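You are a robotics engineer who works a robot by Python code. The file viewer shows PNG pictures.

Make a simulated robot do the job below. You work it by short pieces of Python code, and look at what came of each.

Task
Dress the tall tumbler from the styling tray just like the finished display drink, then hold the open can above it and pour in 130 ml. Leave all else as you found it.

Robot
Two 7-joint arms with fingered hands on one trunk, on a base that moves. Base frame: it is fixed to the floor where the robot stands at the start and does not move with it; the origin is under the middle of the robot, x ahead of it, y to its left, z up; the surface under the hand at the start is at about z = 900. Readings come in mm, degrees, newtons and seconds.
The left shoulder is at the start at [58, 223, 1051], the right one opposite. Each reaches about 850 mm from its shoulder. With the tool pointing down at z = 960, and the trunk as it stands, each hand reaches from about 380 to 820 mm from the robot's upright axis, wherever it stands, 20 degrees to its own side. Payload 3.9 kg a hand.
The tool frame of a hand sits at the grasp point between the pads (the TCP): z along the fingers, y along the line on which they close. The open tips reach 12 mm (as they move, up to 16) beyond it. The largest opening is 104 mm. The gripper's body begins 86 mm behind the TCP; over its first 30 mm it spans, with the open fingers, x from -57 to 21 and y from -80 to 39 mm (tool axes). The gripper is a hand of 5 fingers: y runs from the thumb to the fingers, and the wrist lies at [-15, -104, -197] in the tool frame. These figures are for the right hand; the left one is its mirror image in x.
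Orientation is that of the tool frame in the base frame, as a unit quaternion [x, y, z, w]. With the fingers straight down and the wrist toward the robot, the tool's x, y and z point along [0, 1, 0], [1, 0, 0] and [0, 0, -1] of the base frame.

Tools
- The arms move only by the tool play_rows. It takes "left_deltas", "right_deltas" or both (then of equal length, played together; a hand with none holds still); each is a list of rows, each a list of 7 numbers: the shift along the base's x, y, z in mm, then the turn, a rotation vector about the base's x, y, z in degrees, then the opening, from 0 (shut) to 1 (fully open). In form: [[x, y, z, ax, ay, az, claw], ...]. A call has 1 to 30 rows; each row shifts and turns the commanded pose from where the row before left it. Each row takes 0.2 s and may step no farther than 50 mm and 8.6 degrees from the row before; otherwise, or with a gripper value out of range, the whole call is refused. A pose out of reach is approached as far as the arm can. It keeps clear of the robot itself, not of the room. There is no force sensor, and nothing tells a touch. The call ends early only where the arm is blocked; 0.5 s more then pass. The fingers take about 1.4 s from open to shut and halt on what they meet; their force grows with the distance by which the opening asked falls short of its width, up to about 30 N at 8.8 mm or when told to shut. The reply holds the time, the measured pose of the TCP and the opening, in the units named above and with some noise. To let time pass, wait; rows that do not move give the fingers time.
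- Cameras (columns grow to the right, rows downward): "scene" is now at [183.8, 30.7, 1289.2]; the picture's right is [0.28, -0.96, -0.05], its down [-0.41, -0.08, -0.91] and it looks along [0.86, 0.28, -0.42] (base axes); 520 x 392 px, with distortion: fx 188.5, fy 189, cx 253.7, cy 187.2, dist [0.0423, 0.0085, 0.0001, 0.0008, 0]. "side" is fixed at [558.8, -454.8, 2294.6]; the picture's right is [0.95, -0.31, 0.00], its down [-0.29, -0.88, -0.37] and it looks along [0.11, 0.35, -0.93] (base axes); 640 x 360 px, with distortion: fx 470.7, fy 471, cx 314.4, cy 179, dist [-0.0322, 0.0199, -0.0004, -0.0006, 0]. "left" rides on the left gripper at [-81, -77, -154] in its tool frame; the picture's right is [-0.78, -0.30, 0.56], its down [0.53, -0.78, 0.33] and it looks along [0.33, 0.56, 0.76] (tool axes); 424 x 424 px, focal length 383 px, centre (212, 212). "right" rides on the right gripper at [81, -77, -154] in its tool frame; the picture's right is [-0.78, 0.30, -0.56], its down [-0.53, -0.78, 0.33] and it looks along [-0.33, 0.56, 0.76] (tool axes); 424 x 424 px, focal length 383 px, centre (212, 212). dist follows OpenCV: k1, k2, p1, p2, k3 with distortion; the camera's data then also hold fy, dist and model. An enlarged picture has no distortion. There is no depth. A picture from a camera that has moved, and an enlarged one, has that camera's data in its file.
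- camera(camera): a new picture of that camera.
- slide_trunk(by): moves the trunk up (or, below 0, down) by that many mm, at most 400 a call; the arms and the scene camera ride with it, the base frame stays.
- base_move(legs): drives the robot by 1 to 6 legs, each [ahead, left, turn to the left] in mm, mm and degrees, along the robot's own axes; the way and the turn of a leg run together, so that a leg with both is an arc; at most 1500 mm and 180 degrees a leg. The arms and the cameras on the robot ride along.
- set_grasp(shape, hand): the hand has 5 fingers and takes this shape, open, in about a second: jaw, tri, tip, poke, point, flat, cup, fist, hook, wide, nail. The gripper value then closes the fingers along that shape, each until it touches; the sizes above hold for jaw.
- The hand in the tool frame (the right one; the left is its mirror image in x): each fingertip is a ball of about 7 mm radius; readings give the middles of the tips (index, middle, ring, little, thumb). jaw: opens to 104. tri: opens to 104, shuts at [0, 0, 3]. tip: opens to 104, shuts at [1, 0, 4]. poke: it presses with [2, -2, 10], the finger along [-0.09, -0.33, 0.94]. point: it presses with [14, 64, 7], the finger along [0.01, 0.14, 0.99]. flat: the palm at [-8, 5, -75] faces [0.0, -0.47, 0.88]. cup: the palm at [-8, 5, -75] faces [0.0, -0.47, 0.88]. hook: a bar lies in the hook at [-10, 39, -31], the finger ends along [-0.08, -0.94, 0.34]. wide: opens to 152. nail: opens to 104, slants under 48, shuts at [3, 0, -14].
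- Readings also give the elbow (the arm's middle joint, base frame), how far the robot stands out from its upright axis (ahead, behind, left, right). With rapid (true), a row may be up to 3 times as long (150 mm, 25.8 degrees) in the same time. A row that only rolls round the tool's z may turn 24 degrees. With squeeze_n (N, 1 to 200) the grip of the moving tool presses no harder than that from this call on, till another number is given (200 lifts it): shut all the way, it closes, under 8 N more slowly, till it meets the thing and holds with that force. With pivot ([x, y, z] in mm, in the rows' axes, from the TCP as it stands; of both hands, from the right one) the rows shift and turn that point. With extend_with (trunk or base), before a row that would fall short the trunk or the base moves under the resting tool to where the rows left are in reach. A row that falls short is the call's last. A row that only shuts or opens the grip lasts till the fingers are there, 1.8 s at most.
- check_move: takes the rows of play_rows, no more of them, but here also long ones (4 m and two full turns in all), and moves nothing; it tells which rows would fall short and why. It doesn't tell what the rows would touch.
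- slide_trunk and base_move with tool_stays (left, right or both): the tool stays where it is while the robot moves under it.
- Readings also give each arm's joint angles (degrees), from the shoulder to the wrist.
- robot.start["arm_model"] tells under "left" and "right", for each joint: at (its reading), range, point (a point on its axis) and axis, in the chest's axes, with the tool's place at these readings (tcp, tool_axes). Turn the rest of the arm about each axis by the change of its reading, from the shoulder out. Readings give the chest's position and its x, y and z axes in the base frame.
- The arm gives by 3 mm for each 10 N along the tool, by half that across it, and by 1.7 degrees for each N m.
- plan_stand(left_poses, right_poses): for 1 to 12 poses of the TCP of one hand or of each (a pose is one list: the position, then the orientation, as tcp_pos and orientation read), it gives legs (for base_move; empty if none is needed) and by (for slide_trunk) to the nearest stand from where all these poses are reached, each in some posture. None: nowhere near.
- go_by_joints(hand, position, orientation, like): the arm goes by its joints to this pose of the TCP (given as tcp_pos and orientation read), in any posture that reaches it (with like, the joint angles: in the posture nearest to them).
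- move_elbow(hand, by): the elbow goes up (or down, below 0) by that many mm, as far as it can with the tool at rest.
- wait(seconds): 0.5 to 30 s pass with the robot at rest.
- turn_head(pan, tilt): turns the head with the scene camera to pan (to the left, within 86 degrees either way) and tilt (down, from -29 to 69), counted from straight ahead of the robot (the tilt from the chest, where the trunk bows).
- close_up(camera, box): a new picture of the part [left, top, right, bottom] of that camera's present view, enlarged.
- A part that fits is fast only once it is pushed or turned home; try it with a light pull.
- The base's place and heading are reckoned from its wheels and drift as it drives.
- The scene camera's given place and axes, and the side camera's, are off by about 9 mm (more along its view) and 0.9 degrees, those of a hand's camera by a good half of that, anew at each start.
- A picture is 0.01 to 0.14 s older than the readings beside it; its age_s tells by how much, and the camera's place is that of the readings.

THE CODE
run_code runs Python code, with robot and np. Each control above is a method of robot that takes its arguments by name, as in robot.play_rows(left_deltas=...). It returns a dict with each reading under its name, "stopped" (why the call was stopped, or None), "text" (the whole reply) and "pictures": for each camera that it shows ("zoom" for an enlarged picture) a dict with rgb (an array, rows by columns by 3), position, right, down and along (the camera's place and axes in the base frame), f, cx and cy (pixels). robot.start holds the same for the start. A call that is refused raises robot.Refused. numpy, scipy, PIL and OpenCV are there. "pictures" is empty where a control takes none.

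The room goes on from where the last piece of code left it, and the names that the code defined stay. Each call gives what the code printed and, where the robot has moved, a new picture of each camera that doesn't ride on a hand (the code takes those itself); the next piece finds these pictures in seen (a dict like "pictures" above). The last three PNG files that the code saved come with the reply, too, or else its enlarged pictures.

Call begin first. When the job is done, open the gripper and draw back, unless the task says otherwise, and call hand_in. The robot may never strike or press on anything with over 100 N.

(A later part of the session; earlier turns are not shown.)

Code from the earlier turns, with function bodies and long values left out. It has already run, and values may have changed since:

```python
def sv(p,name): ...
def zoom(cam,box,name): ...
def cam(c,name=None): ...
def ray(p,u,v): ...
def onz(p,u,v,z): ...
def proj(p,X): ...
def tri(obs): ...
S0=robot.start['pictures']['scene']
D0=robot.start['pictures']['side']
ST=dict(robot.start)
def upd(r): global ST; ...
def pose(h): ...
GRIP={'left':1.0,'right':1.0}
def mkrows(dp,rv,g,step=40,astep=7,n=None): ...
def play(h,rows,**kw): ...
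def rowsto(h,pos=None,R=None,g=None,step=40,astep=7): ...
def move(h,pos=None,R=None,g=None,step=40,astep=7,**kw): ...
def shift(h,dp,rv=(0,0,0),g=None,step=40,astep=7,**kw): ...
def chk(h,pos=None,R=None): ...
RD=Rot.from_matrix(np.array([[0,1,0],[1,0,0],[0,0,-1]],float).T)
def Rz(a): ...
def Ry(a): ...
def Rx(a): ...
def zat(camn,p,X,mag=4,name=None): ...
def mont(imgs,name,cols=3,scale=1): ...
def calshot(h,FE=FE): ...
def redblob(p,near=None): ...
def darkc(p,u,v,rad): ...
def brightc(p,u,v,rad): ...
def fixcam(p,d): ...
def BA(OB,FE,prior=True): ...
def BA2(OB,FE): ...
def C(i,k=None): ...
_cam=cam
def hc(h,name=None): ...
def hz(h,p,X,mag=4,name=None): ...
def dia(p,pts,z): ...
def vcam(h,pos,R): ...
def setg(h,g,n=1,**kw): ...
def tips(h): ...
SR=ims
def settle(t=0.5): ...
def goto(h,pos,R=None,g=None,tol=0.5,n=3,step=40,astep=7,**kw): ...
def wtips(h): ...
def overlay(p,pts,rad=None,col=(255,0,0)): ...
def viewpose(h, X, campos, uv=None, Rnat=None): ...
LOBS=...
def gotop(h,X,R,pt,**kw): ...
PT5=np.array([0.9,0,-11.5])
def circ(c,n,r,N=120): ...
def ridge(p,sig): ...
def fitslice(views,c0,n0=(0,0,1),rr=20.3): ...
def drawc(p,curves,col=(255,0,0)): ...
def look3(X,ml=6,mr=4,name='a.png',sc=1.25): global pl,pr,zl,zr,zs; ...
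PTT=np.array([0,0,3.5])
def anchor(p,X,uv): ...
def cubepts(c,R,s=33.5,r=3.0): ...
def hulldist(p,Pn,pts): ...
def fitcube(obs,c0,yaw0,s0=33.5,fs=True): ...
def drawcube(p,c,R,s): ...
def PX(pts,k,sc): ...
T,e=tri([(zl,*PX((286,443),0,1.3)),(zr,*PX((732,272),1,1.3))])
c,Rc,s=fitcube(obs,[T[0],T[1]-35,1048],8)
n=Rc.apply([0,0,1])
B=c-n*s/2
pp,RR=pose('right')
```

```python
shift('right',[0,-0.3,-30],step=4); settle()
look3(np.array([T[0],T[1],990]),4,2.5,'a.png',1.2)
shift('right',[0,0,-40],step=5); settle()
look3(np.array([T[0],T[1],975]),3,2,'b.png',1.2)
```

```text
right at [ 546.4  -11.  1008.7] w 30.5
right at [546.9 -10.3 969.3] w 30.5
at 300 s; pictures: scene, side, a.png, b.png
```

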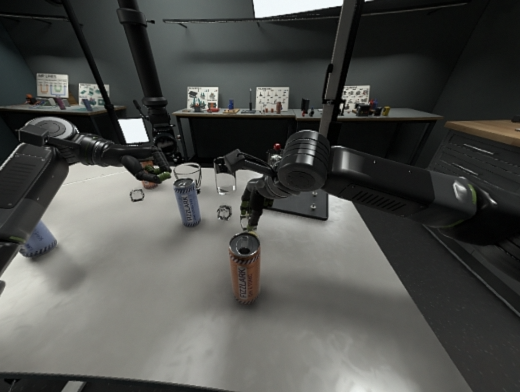

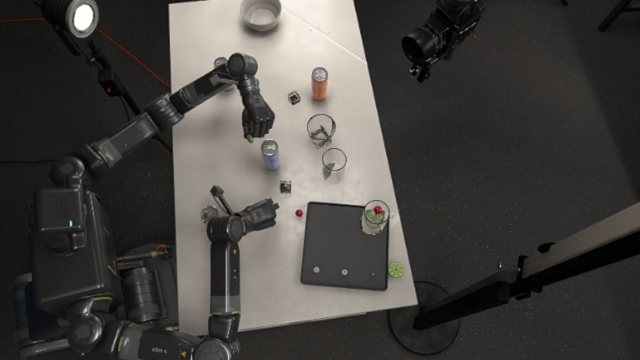

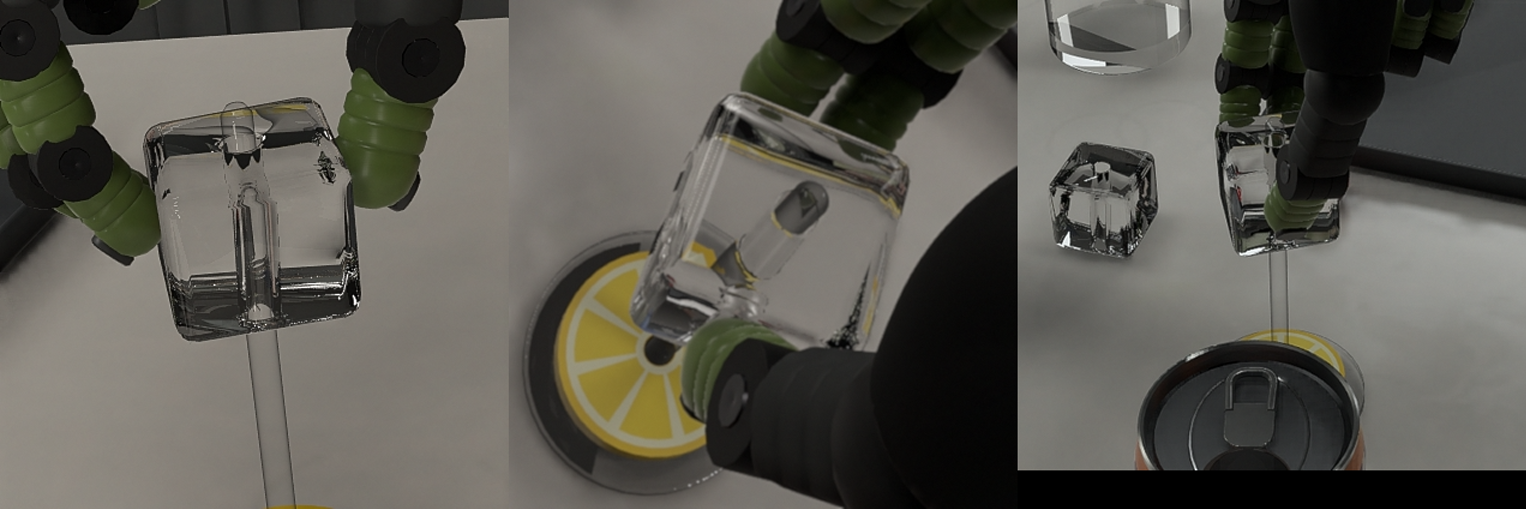

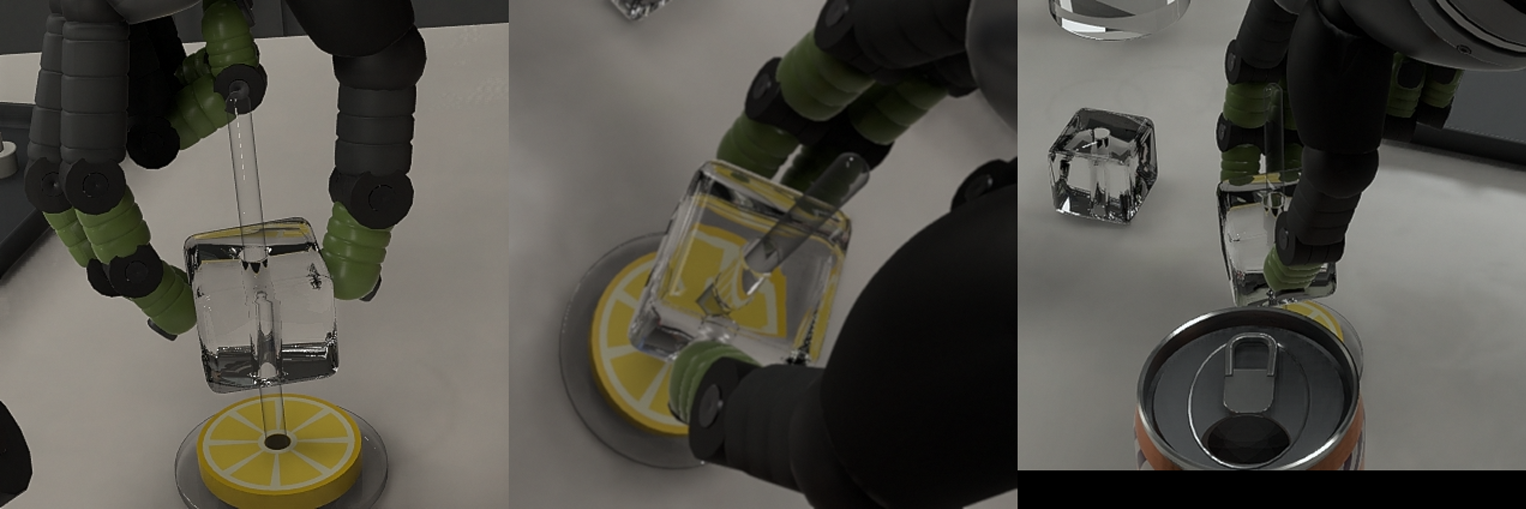

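```python
shift('right',[0,-0.3,-27],step=4); settle()
setg('right',0.5); settle()
look3(np.array([T[0],T[1],955]),3,2,'a.png',1.2)
shift('right',[7,-45,25],step=10)
shift('right',[10,-90,70],step=25); settle()
look3(np.array([T[0],T[1],955]),3,2,'b.png',1.2)
```

```text
right at [546.  -11.1 940.7] w 30.6
right at [552.5 -56.  966.3] w 52.0
right at [ 564.  -146.8 1033.9] w 52.0
at 309 s; pictures: scene, side, a.png, b.png
```

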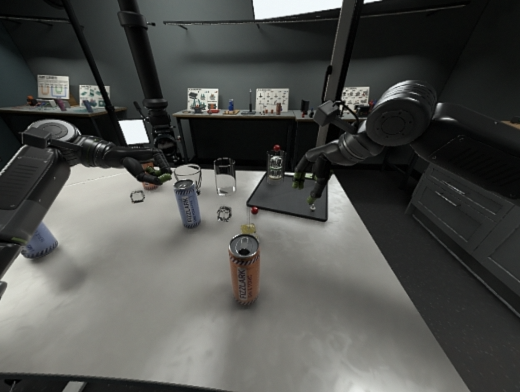

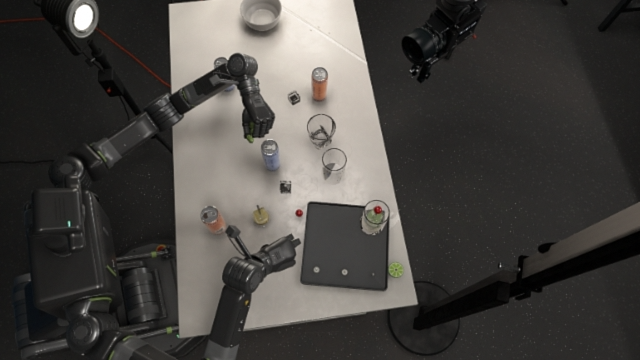

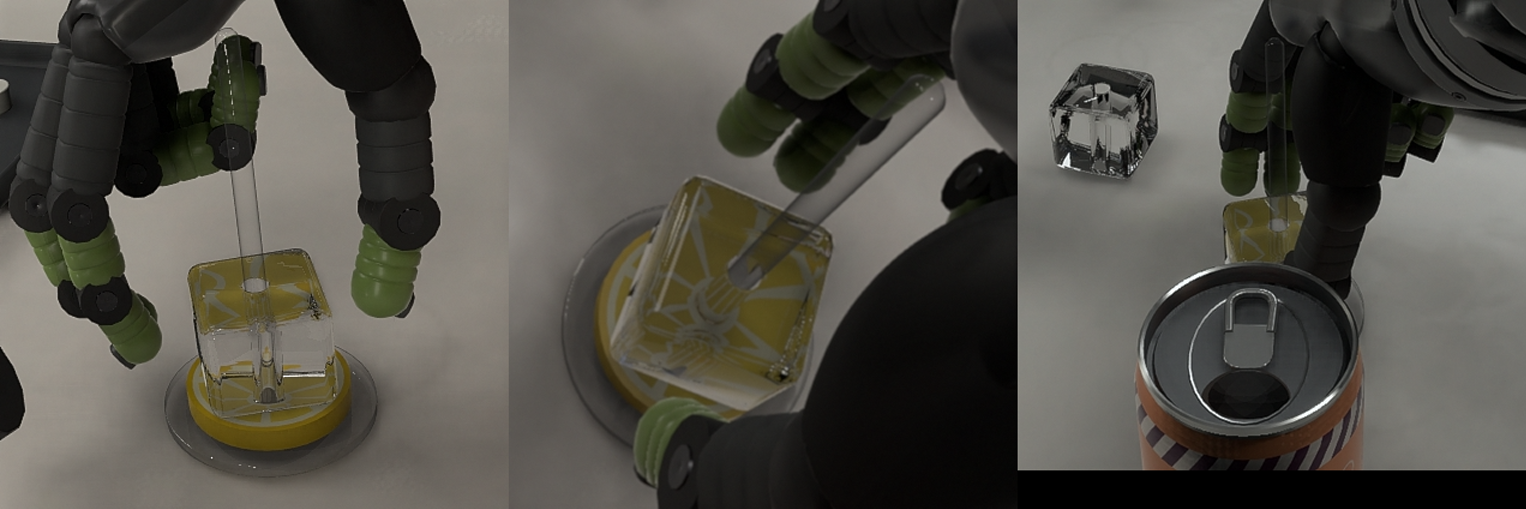

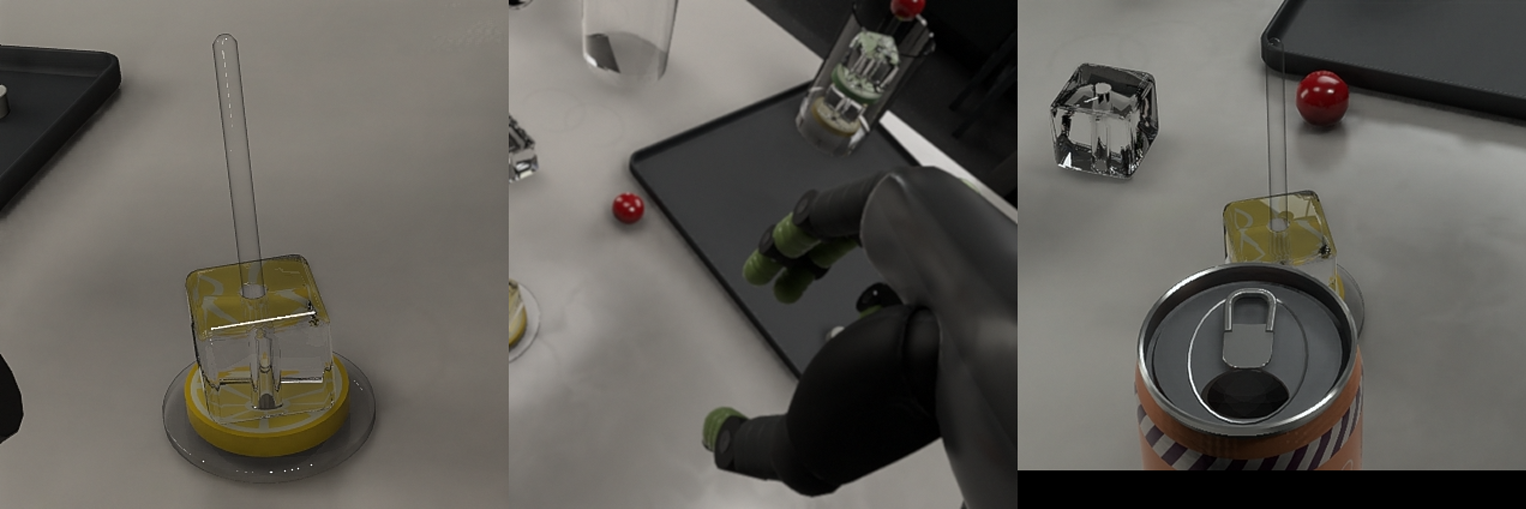

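```python
for nm,uv,z in [('pole base c',(424,318),20),('pole base left',(388,318),20),('pole base near',(424,354),20),('base L',(150,244),250),('base R',(160,332),250),('base rear',(18,300),250),('base rearL',(20,275),250)]: print(nm,onz(D0,*uv,z))
for nm,uv in [('wall',(440,185)),('wall2',(510,330)),('fridge',(372,196)),('fridge2',(305,182)),('cab',(200,150)),('cab2',(72,110))]: print(nm,onz(SR[1],*uv,0))
print('counter top',onz(SR[1],354,76,900),onz(SR[1],170,22,900))
print('blue2',tri([(S0,148,201),(D0,222,63)]))
RB=Rz(-17)*Ry(-1)*RD
print(chk('right',[643.5,58.3,1080],RB))
```

```text
pole base c [1110.1 -416.1   20. ]
pole base left [ 949.9 -363.6   20. ]
pole base near [1048.9 -563.1   20. ]
base L [ 18.3 248.9 250. ]
base R [ -12.4 -134.2  250. ]
base rear [-568.7  179.9  250. ]
base rearL [-550.9  286.2  250. ]
wall [-2031.4 -1581.7     0. ]
wall2 [-1690.   -351.9     0. ]
fridge [-1183.8 -1261.8     0. ]
fridge2 [ -536.3 -1295.6     0. ]
cab [  489.5 -1476.      0. ]
cab2 [ 1707.5 -1691.2     0. ]
counter top [ -460.6 -1293.1   900. ] [  601.7 -1466.9   900. ]
blue2 (array([ 558.3,  483.7, 1037.9]), [6.9, 6.9])
every row is in reach
right fingertips at the last pose, as now bent (base frame): [[677.0, 58.0, 1079.0], [672.0, 41.0, 1079.0], [628.0, 38.0, 1137.0], [624.0, 28.0, 1144.0], [611.0, 70.0, 1079.0]]
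at 309 s; pictures: scene, side
```

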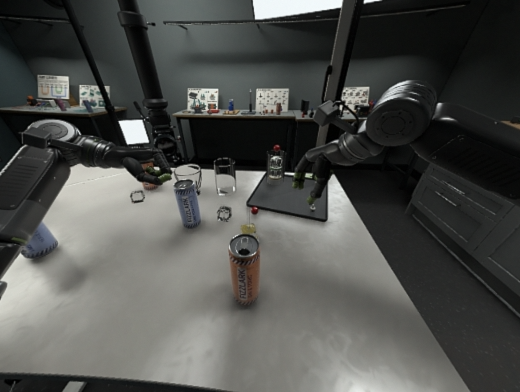

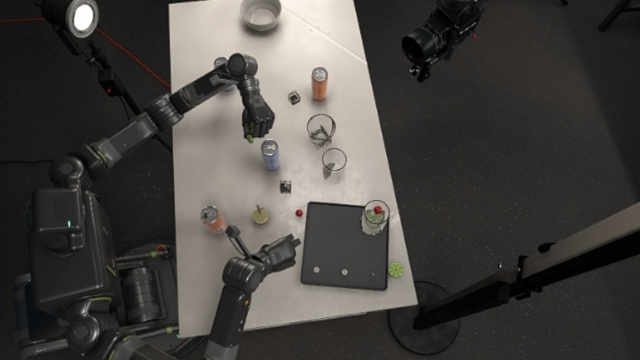

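```python
move('left',LOBS[0]+[-10,130,90],LOBS[1],step=25)
RB=Rz(-16.5)*Rx(3)*Ry(-1)*RD
CB=np.array([643.5,58.3,933])
move('right',[600,-100,1080],RB,g=0.45,step=25)
gotop('right',CB+[0,0,140],RB,PTT,n=1,step=25)
gotop('right',CB+[0,0,40],RB,PTT,n=1,step=15)
pr=hc('right'); pl=hc('left'); zr=hz('right',pr,CB,2.5)
ps=_cam('scene'); zs=zat('scene',ps,CB+[0,0,60],3)
mont([pl,zr,np.asarray(zs['rgb'])[:,48:472]],'a.png',3,1.3)
```

```text
left at [ 576.3  282.2 1122.1] err [  2.5 -22.1 -15.8] ang 0.42 w 0.1
right at [ 601.2  -99.8 1082. ] err [1.2 0.2 2. ] ang 0.35 w 46.9
right at [ 641.9   59.8 1077. ] err [-1.5  1.7  0.5] ang 0.25 w 46.9 it 1
right at [644.3  59.  975.1] err [ 0.9  0.9 -1.4] ang 0.43 w 46.9 it 1
at 317 s; pictures: scene, side, a.png
```

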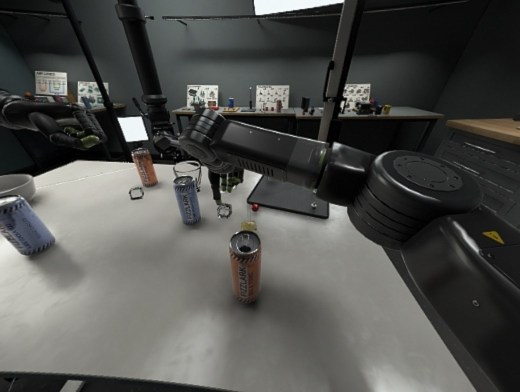

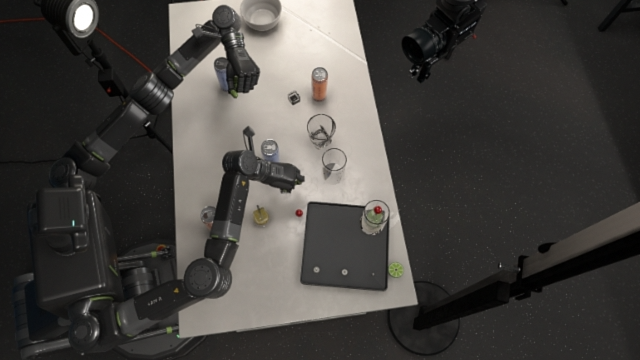

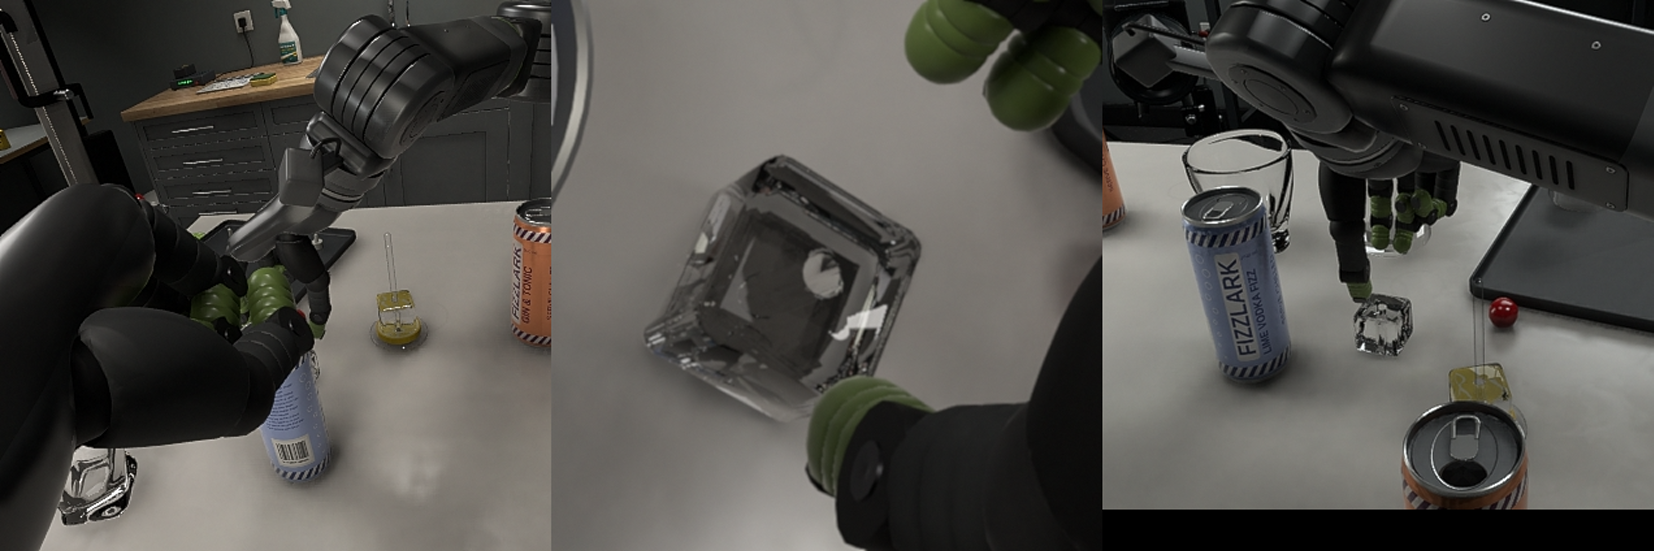

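```python
def segd(a,b,X):
    a,b,X=map(lambda v:np.array(v,float),(a,b,X)); t=np.clip((X-a)@(b-a)/((b-a)@(b-a)),0,1); return np.linalg.norm(a+t*(b-a)-X)
def wrist(h):
    p,R=pose(h); return p+R.apply([-15 if h=='right' else 15,-104,-197])
H=onz(zr,*PX((823,273),1,1.3),933); print(H)
print(ST['right_elbow'],wrist('right'),segd(ST['right_elbow'],wrist('right'),[420,-5,1034]),segd(ST['right_elbow'],wrist('right'),[545,-10,1022]))
pp,RR=pose('right'); d=np.array([H[0],H[1],924])-(pp+RR.apply(PTT)); print(d)
shift('right',[d[0]+1,d[1],-22],step=8); settle()
print(ST['right_elbow'],wrist('right'),segd(ST['right_elbow'],wrist('right'),[420,-5,1034]))
pl=hc('left'); mont([hz('left',pl,[590,60,1040],2.0)],'a.png',1,1.5)
```

```text
[643.8  59.1 933. ]
[378.3, -198.2, 1127.5] [ 534.2   64.5 1169.3] 133.66615423355188 145.85760267899195
[ -0.6  -0.1 -47.6]
right at [643.2  56.6 953.1] w 46.9
[379.8, -202.1, 1114.2] [ 532.1   62.1 1146.7] 118.51274055800037
at 319 s; pictures: scene, side, a.png
```

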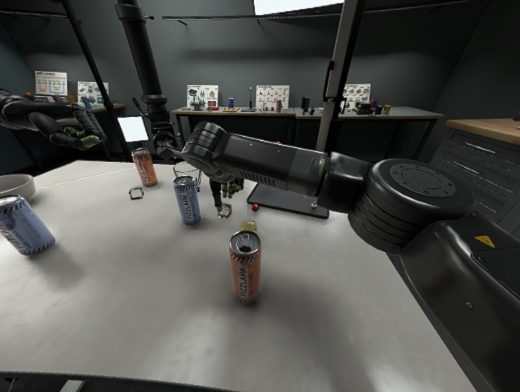

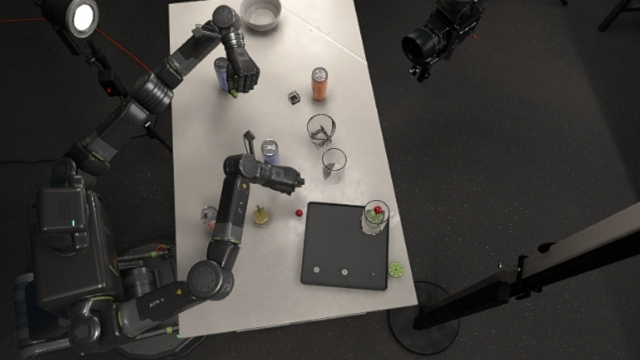

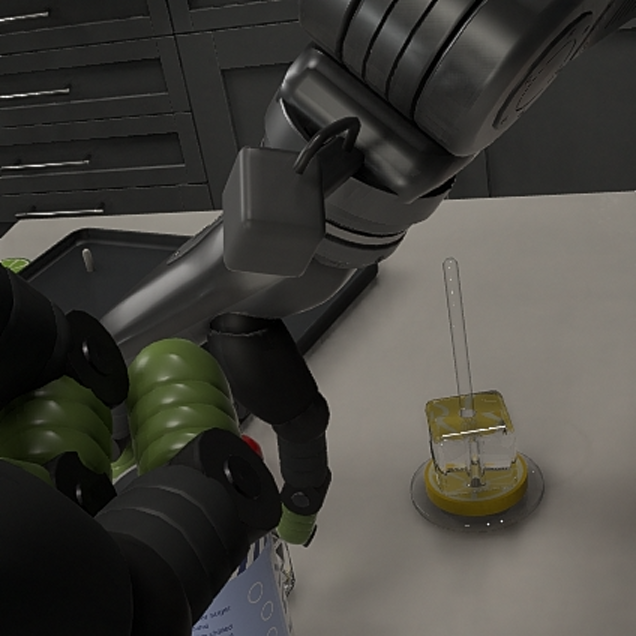

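```python
shift('right',[0,0.5,-26],step=7); settle()
pr=hc('right'); a=hz('right',pr,CB,2.2)
setg('right',0.0,squeeze_n=5); settle()
print(ST['right_grip_width'],ST['right_fingertips']); ZB=pose('right')[0][2]
shift('right',[0,0,20],step=7); settle(); print(ST['right_grip_width'])
pr=hc('right'); b=hz('right',pr,CB+[0,0,20],2.2); mont([a,b],'a.png',2,1.3)
```

```text
right at [643.3  58.3 928.1] w 46.9
29.4 [[9.3, 21.1, 4.7], [-8.1, 21.5, 4.1], [-24.8, -6.6, -60.6], [-35.8, -7.5, -66.9], [-0.4, -25.2, 2.8]]
right at [642.9  57.7 949.1] w 29.4
29.4
at 324 s; pictures: scene, side, a.png
```

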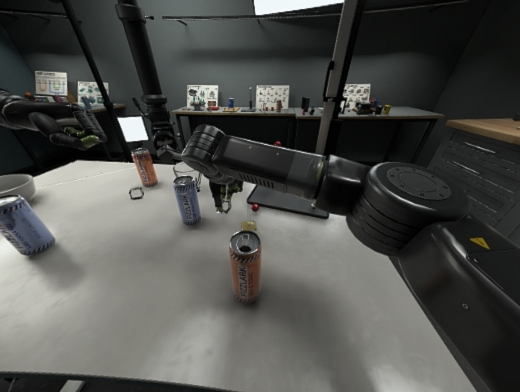

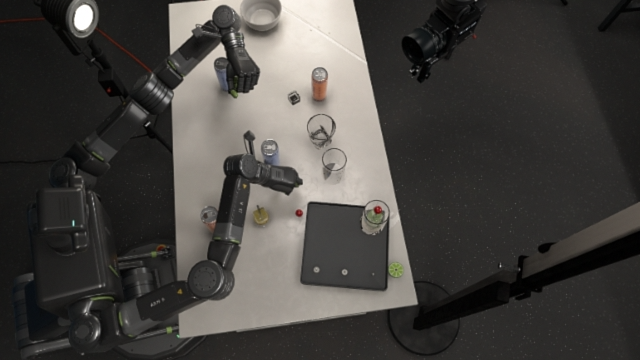

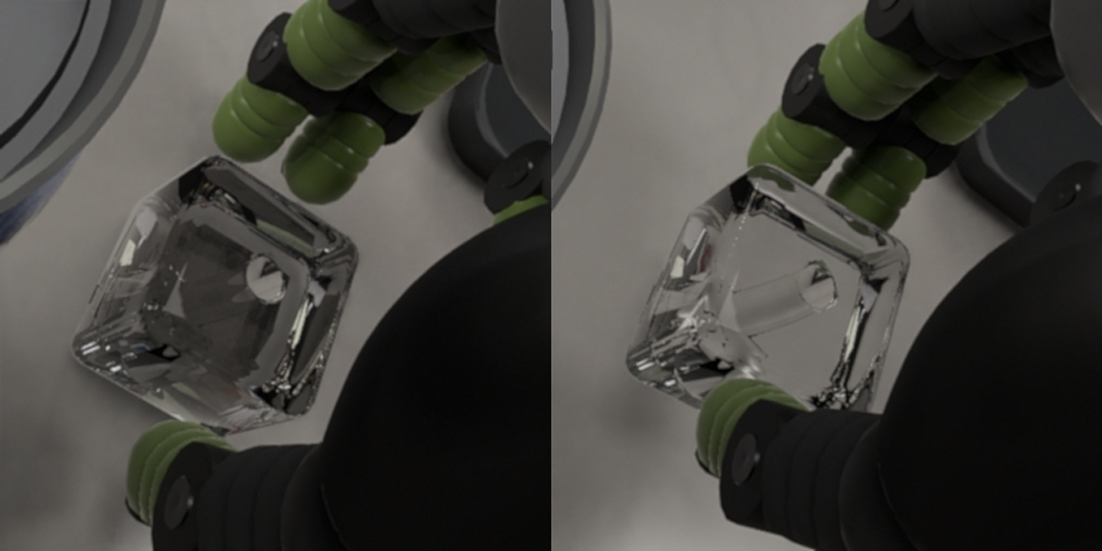

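```python
shift('right',[0,0,120],step=15)
RB2=Rz(-10)*Rx(3)*Ry(-1)*RD
shift('right',[-20,-120,0],step=18)
shift('right',[-73,-108,0],rv=[0,0,6.5],step=18)
shift('right',[0,0,-125],step=15); settle()
print(pose('right')[0][2]-ZB)
shift('right',[0,0,-15],step=4); settle()
pr=hc('right'); a=hz('right',pr,[550,-170,925],2.2)
setg('right',0.5); settle()
shift('right',[0,0,60],step=12); settle()
pr=hc('right'); b=hz('right',pr,[550,-170,925],2.5); mont([a,b],'a.png',2,1.3)
```

```text
right at [ 644.4   58.  1065.5] w 29.4
right at [ 624.   -61.  1068.5] w 29.9
right at [ 552.3 -169.8 1068.8] w 30.0
right at [ 551.9 -170.7  943.7] w 29.5
15.399999999999977
right at [ 551.4 -169.5  928.3] w 29.5
right at [ 549.8 -169.   987.2] w 52.6
at 338 s; pictures: scene, side, a.png
```

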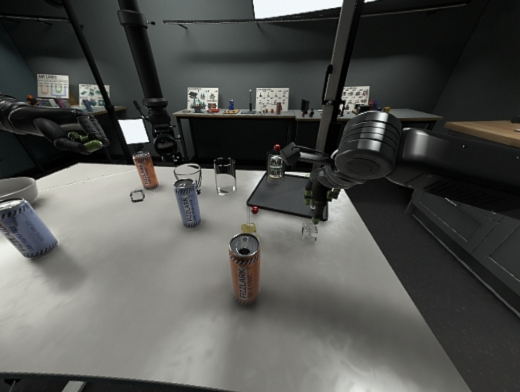

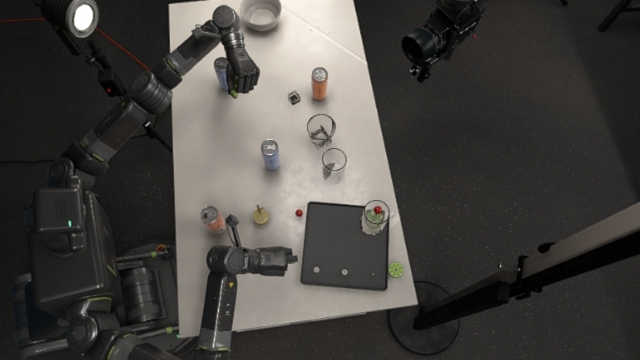

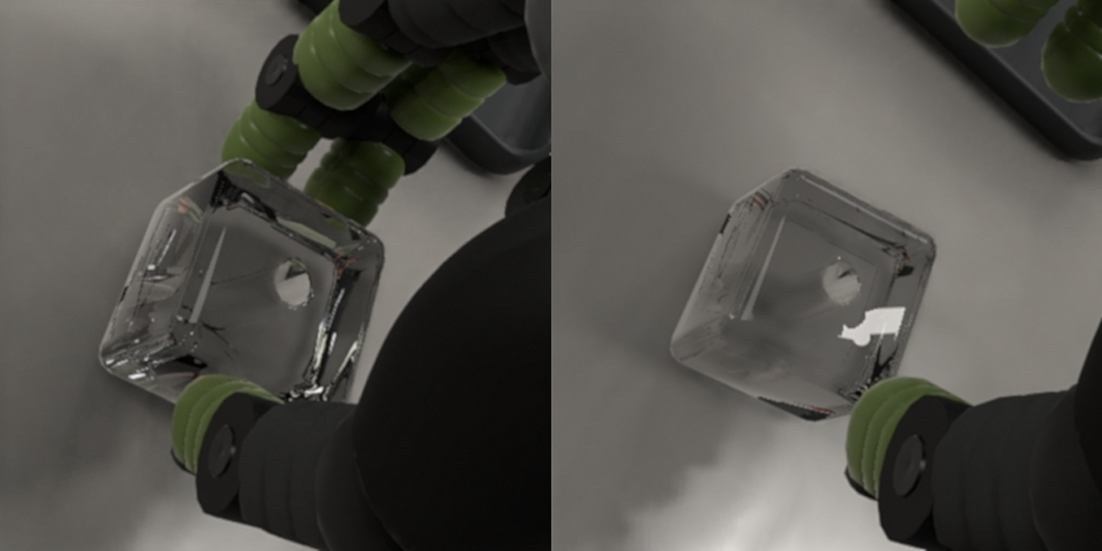

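```python
CB=onz(b,*PX((841,284),1,1.3),933); print('CB',CB)
move('right',[580,-200,1130],Rz(20)*Ry(-20)*RD,step=25)
upd(robot.set_grasp(shape='nail',hand='right')); GRIP['right']=1; setg('right',0.5)
move('left',[560,200,1140],Rz(-30)*Ry(-20)*RD,step=25)
r=upd(robot.slide_trunk(by=120)); print(r['text'])
r=upd(robot.base_move(legs=[[-90,0,0]])); print(ST['robot x, y, heading'],ST['left_elbow'],ST['right_elbow'])
```

```text
CB [ 546.9 -169.9  933. ]
right at [ 580.7 -199.8 1131.8] err [0.7 0.2 1.8] ang 0.62 w 52.6
left at [ 561.5  196.9 1139.8] err [ 1.5 -3.1 -0.2] ang 0.44 w 0.1
t: 347.7
left_tcp_pos: [559.7, 200.4, 1259.6]
left_orientation: [0.853, 0.493, 0.085, 0.149]
left_grip_width: 0.1
left_shape: fist
left_fingertips: [[-6.3, -5.2, -57.0], [9.8, -7.1, -57.7], [24.7, -9.7, -61.9], [36.5, -9.6, -67.1], [-20.0, 18.1, -19.5]]
left_joint angles: [91.8, 43.4, -43.9, 91.2, 75.7, -80.9, 12.8]
left_elbow: [271.2, 436.4, 1195.0]
right_tcp_pos: [580.1, -200.3, 1248.6]
right_orientation: [0.564, 0.808, 0.143, 0.095]
right_grip_width: 52.4
right_shape: nail
right_fingertips: [[0.0, 32.9, -11.6], [-8.7, -3.7, -47.2], [-24.4, -7.6, -56.3], [-35.8, -8.6, -61.8], [-0.6, -35.5, -12.1]]
right_joint angles: [90.8, 41.0, -44.9, 91.9, 65.4, -82.2, 21.8]
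right_elbow: [276.4, -424.2, 1187.3]
trunk travel left (down, up): [-295.0, 96.0]
robot x, y, heading: [4.1, 1.1, 0.0]
stands out: [629.0, 369.0, 519.0, 508.0]
chest position: [-17.8, -0.9, 1180.5]
chest axes: [[0.9993, 0.0, -0.0369], [0.0, 1.0, -0.0001], [0.0369, 0.0001, 0.9993]]
head pan, tilt: [-3.0, 20.1]
[-93.7, 1.1, 0.2] [180.0, 439.2, 1194.5] [186.6, -426.7, 1190.2]
at 349 s; pictures: scene, side
```

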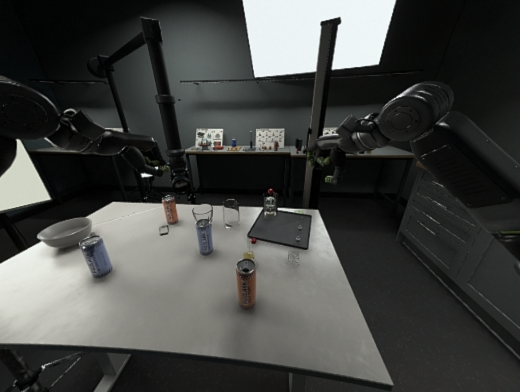

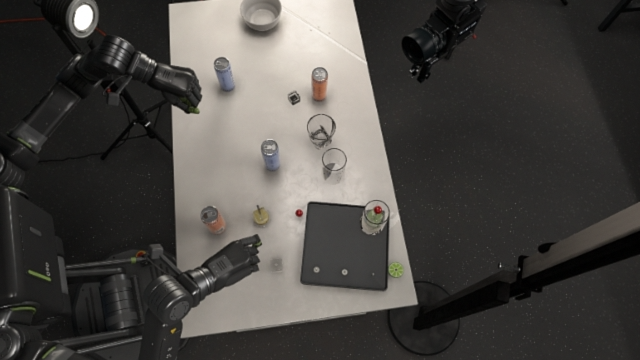

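```python
r=upd(robot.base_move(legs=[[0,-710,0]])); print(ST['robot x, y, heading'])
upd(robot.turn_head(pan=15,tilt=45))
```

```text
[-85.4, -702.4, -0.5]
at 355 s; pictures: scene, side
```

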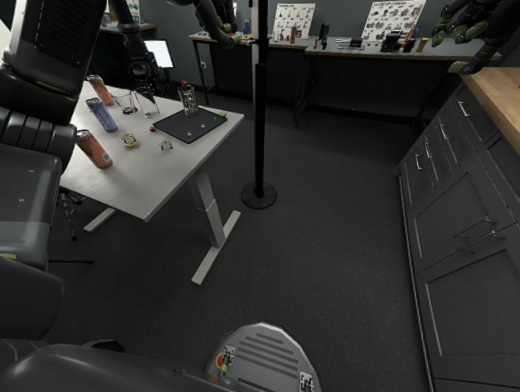

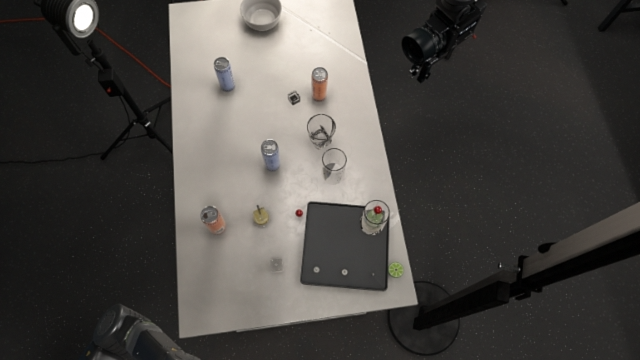

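```python
shift('right',[-70,0,0],step=25)
r=upd(robot.base_move(legs=[[0,0,40.5],[362,-276,0]])); print(r['text'])
upd(robot.turn_head(pan=5,tilt=35))
```

```text
right at [ 424.7 -905.2 1248.5] w 52.3
t: 361.4
left_tcp_pos: [666.6, -163.0, 1261.3]
left_orientation: [0.633, 0.755, 0.131, 0.111]
left_grip_width: 0.1
left_shape: fist
left_fingertips: [[-6.3, -5.2, -57.0], [9.8, -7.1, -57.7], [24.7, -9.7, -61.9], [36.5, -9.6, -67.1], [-20.0, 18.1, -19.5]]
left_joint angles: [92.0, 43.4, -44.0, 91.1, 75.7, -80.9, 12.8]
left_elbow: [290.0, -168.1, 1196.8]
right_tcp_pos: [885.2, -500.6, 1249.0]
right_orientation: [0.254, 0.952, 0.166, 0.041]
right_grip_width: 52.3
right_shape: nail
right_fingertips: [[0.0, 32.9, -11.6], [-8.7, -3.7, -47.2], [-24.4, -7.6, -56.3], [-35.8, -8.6, -61.8], [-0.6, -35.5, -12.1]]
right_joint angles: [89.2, 47.4, -41.5, 107.0, 68.8, -87.6, 30.3]
right_elbow: [851.6, -864.8, 1181.9]
trunk travel left (down, up): [-296.0, 96.0]
robot x, y, heading: [364.6, -677.9, 40.0]
stands out: [589.0, 370.0, 518.0, 536.0]
chest position: [352.0, -688.8, 1181.9]
chest axes: [[0.7654, 0.6426, -0.0362], [-0.643, 0.7659, 0.0], [0.0277, 0.0233, 0.9993]]
head pan, tilt: [14.9, 44.9]
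at 363 s; pictures: scene, side
```

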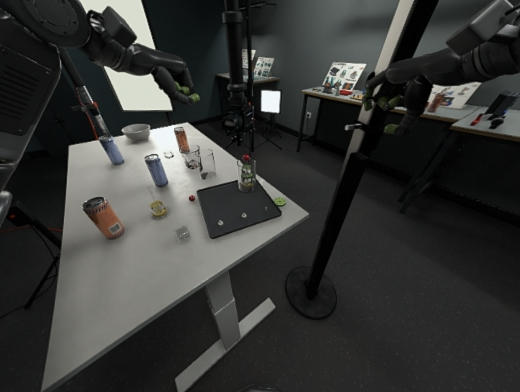

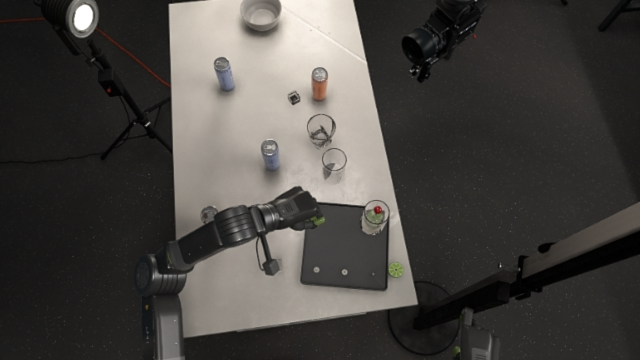

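```python
LIM=np.array([882.5,-285.5,907.6])
RL=Rz(68)*Ry(-1.2)*RD
print(chk('right',[882,-300,1050],RL)); print(chk('right',[882,-285,893],RL)); print(chk('right',[547,-170,930],Rz(80)*Ry(-1.2)*RD))
pos,R=viewpose('left',[860,-285,920],np.array([500,-90,1200]),uv=(300,190),Rnat=Rz(-10)*Ry(-25)*RD)
print(pos,R.as_matrix().T.round(2).tolist(),'wrist',pos+R.apply([15,-104,-197])); print(chk('left',pos,R))
```

```text
every row is in reach
right fingertips at the last pose, as now bent (base frame): [[895.0, -270.0, 1062.0], [889.0, -308.0, 1097.0], [903.0, -317.0, 1106.0], [912.0, -323.0, 1112.0], [870.0, -333.0, 1060.0]]
every row is in reach
right fingertips at the last pose, as now bent (base frame): [[896.0, -254.0, 905.0], [890.0, -293.0, 940.0], [903.0, -302.0, 949.0], [913.0, -308.0, 955.0], [870.0, -317.0, 903.0]]
every row is in reach
right fingertips at the last pose, as now bent (base frame): [[554.0, -138.0, 942.0], [556.0, -177.0, 977.0], [572.0, -183.0, 986.0], [582.0, -187.0, 992.0], [542.0, -205.0, 940.0]]
[ 644.6 -103.9 1077.1] [[0.46, 0.86, -0.22], [0.84, -0.35, 0.41], [0.27, -0.37, -0.89]] wrist [ 509.6   18.  1206.6]
every row is in reach
left fingertips at the last pose, as now bent (base frame): [[623.0, -88.0, 1127.0], [629.0, -73.0, 1123.0], [632.0, -57.0, 1122.0], [636.0, -45.0, 1124.0], [647.0, -122.0, 1105.0]]
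at 363 s; pictures: scene, side
```

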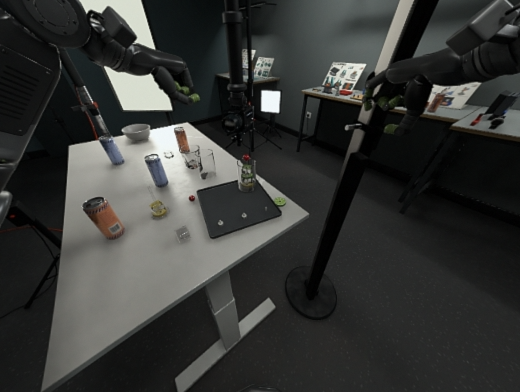

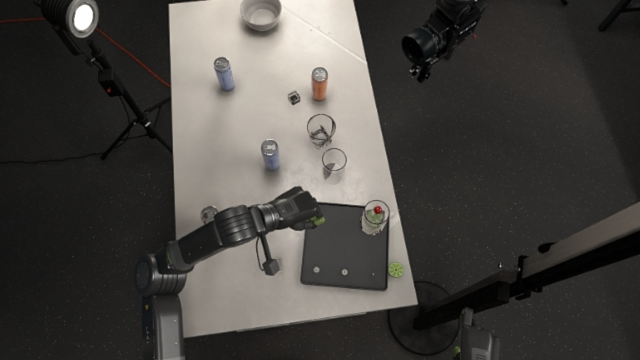

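```python
move('left',pos+[0,0,15],R,step=25); print(ST['left_elbow'],segd(ST['left_elbow'],wrist('left'),[420,-5,1034]))
move('right',[875,-320,1060],RL,step=25)
gotop('right',[880,-295,975],RL,PT5,n=1,step=15)
pl=hc('left'); pr=hc('right'); zl=hz('left',pl,LIM,4); zr=hz('right',pr,LIM,2.0)
mont([pl,zl,zr],'a.png',3,1.3)
```

```text
left at [ 646.4 -103.6 1091.9] err [ 1.8  0.3 -0.2] ang 0.28 w 0.1
[304.7, -176.9, 1109.3] 150.87293103075257
right at [ 874.7 -320.7 1059.9] err [-0.3 -0.7 -0.1] ang 0.22 w 52.3
right at [ 881.4 -293.1  964.1] err [0.5 2.  0.6] ang 0.21 w 52.3 it 1
at 370 s; pictures: scene, side, a.png
```

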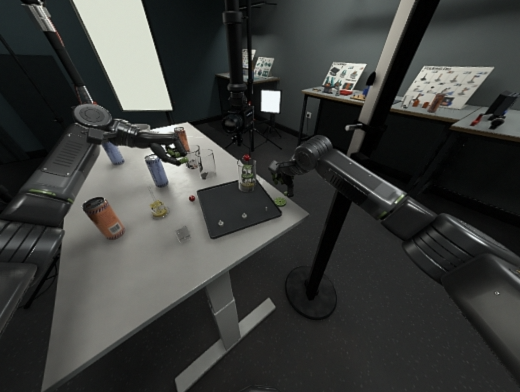

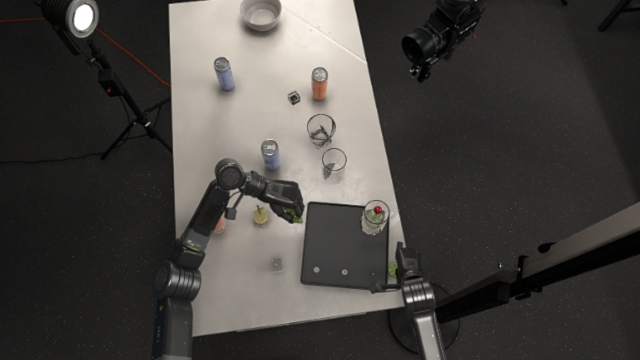

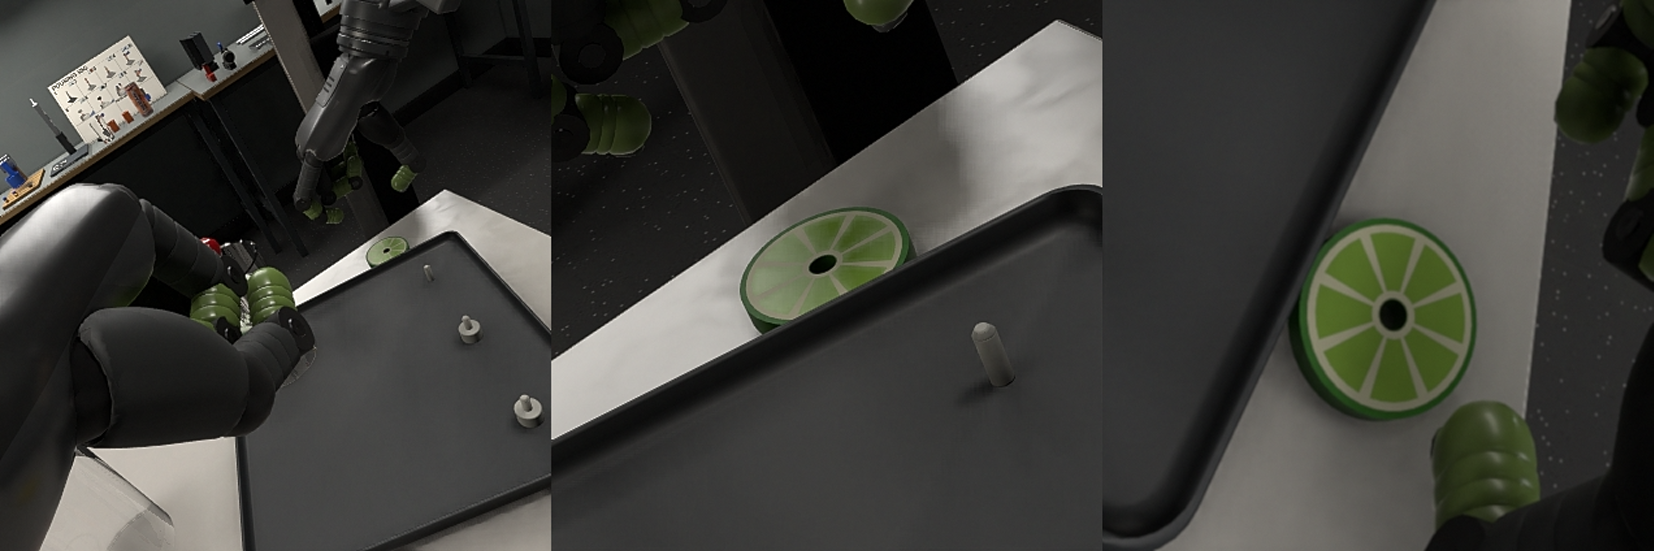

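```python
def PQ(pts,k,sc):
    a=np.array(pts,float)/sc; a[...,0]-=424*k; return a
X,e=tri([(zl,*PQ((822,264),1,1.3)),(zr,*PQ((1393,315),2,1.3))]); print('lime',X,e); LIM=X
e1=onz(zr,*PQ((1432,5),2,1.3),X[2]+3); e2=onz(zr,*PQ((1205,505),2,1.3),X[2]+3); d=e1-e2; print('tray dir',np.degrees(np.arctan2(d[1],d[0])), 'gap',np.cross(d[:2]/np.linalg.norm(d[:2]),X[:2]-e2[:2]))
print('dia',dia(zr,PQ([(1300,310),(1385,218),(1476,315),(1395,412),(1450,250),(1325,380)],2,1.3),X[2]))
pp,RR=pose('right'); d=np.array([X[0],X[1],X[2]+14])-(pp+RR.apply(PT5)); print(d)
shift('right',[d[0],d[1],d[2]+20],step=10); shift('right',[0,0,-20],step=7); settle()
print(wtips('right')[[0,4]],wtips('right')[[0,4]].mean(0))
pl=hc('left'); pr=hc('right'); zl=hz('left',pl,LIM,5); zr=hz('right',pr,LIM,2.0)
mont([zl,overlay(zr,[[*wtips('right')[[0,4]].mean(0)[:2],X[2]]])],'a.png',2,1.5)
```

```text
lime [ 890.9 -291.8  902.9] [2.1, 2.1]
tray dir 68.01331704782751 gap -24.69504691376921
dia (array([ 888.9, -292.5]), np.float64(45.6), array([ 0.3, -0.3,  0.3, -0.4, -0. ,  0.1]))
[ 10.5   1.2 -58.7]
right at [ 893.4 -293.1  925.4] w 52.3
right at [ 892.8 -293.7  904.8] w 52.3
[[ 905.  -263.2  917.6]
 [ 880.  -326.9  916.7]] [ 892.5 -295.   917.1]
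at 373 s; pictures: scene, side, a.png
```

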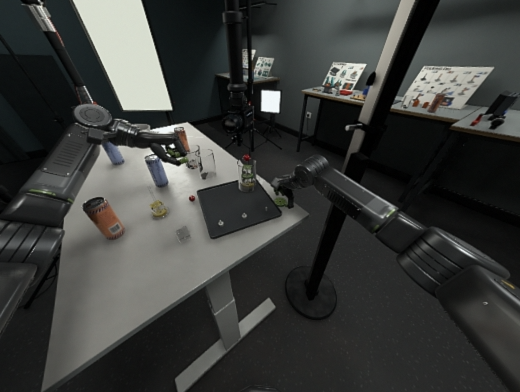

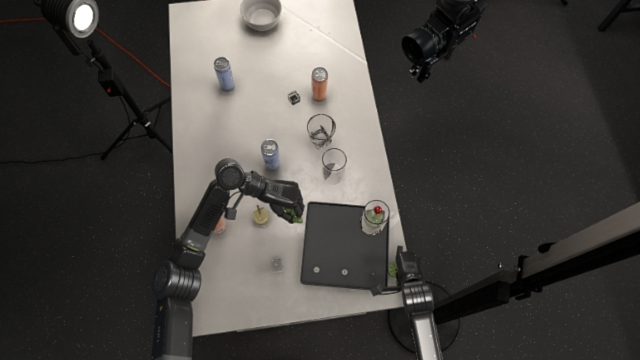

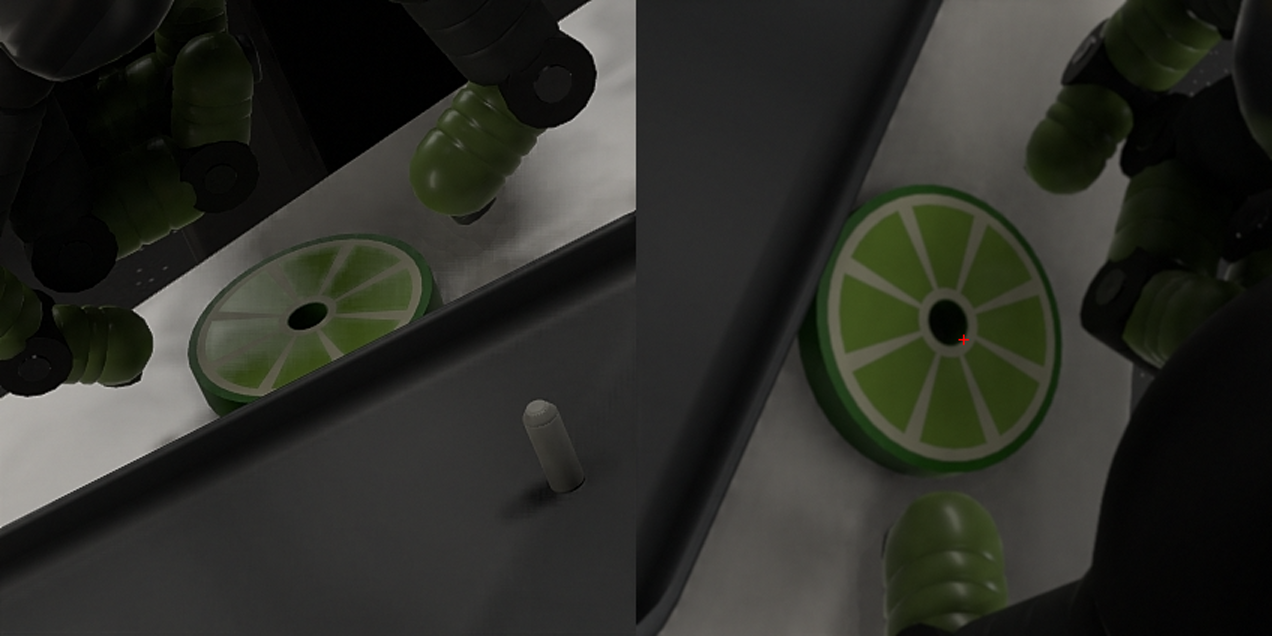

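```python
X=onz(zr,*PQ((948,322),1,1.5),907.6); print(X, dia(zr,PQ([(817,310),(935,184),(1061,325),(955,472),(1020,225),(860,430)],1,1.5),907.6)); LIM=X
pp,RR=pose('right'); mid=pp+RR.apply([1.0,-0.3,-11.7]); d=X-mid; print(d)
shift('right',[d[0],d[1],-3]); settle()
ims=[]
for k in range(3):
    shift('right',[0,0,-2]); settle(); print(pose('right')[0],tips('right')[[0,4]].ravel(),ST['right_grip_width'])
    pl=hc('left'); ims.append(hz('left',pl,LIM+[3,-3,-3],6))
pr=hc('right'); zr=hz('right',pr,LIM,2.2)
mont(ims+[zr],'a.png',2,1.3)
```

```text
[ 886.7 -293.9  907.6] (array([ 886.7, -293.8]), np.float64(46.0), array([-0.2, -0.3, -0.3, -0.2,  0.6,  0.4]))
[-5.  -0.3 -9.4]
right at [ 887.7 -293.8  902.3] w 52.3
right at [ 887.9 -293.9  900. ] w 52.3
[ 887.8 -294.   899.9] [  0.   32.9 -11.6  -0.6 -35.5 -12.1] 52.3
right at [ 887.8 -293.8  898.7] w 52.4
[ 887.2 -294.2  897.4] [  0.   32.9 -11.6   1.3 -32.8 -12.4] 51.3
right at [ 887.  -294.6  895.8] w 51.3
[ 886.8 -294.4  896.3] [  0.   32.9 -11.6   0.1 -34.3 -11.7] 51.4
at 378 s; pictures: scene, side, a.png
```

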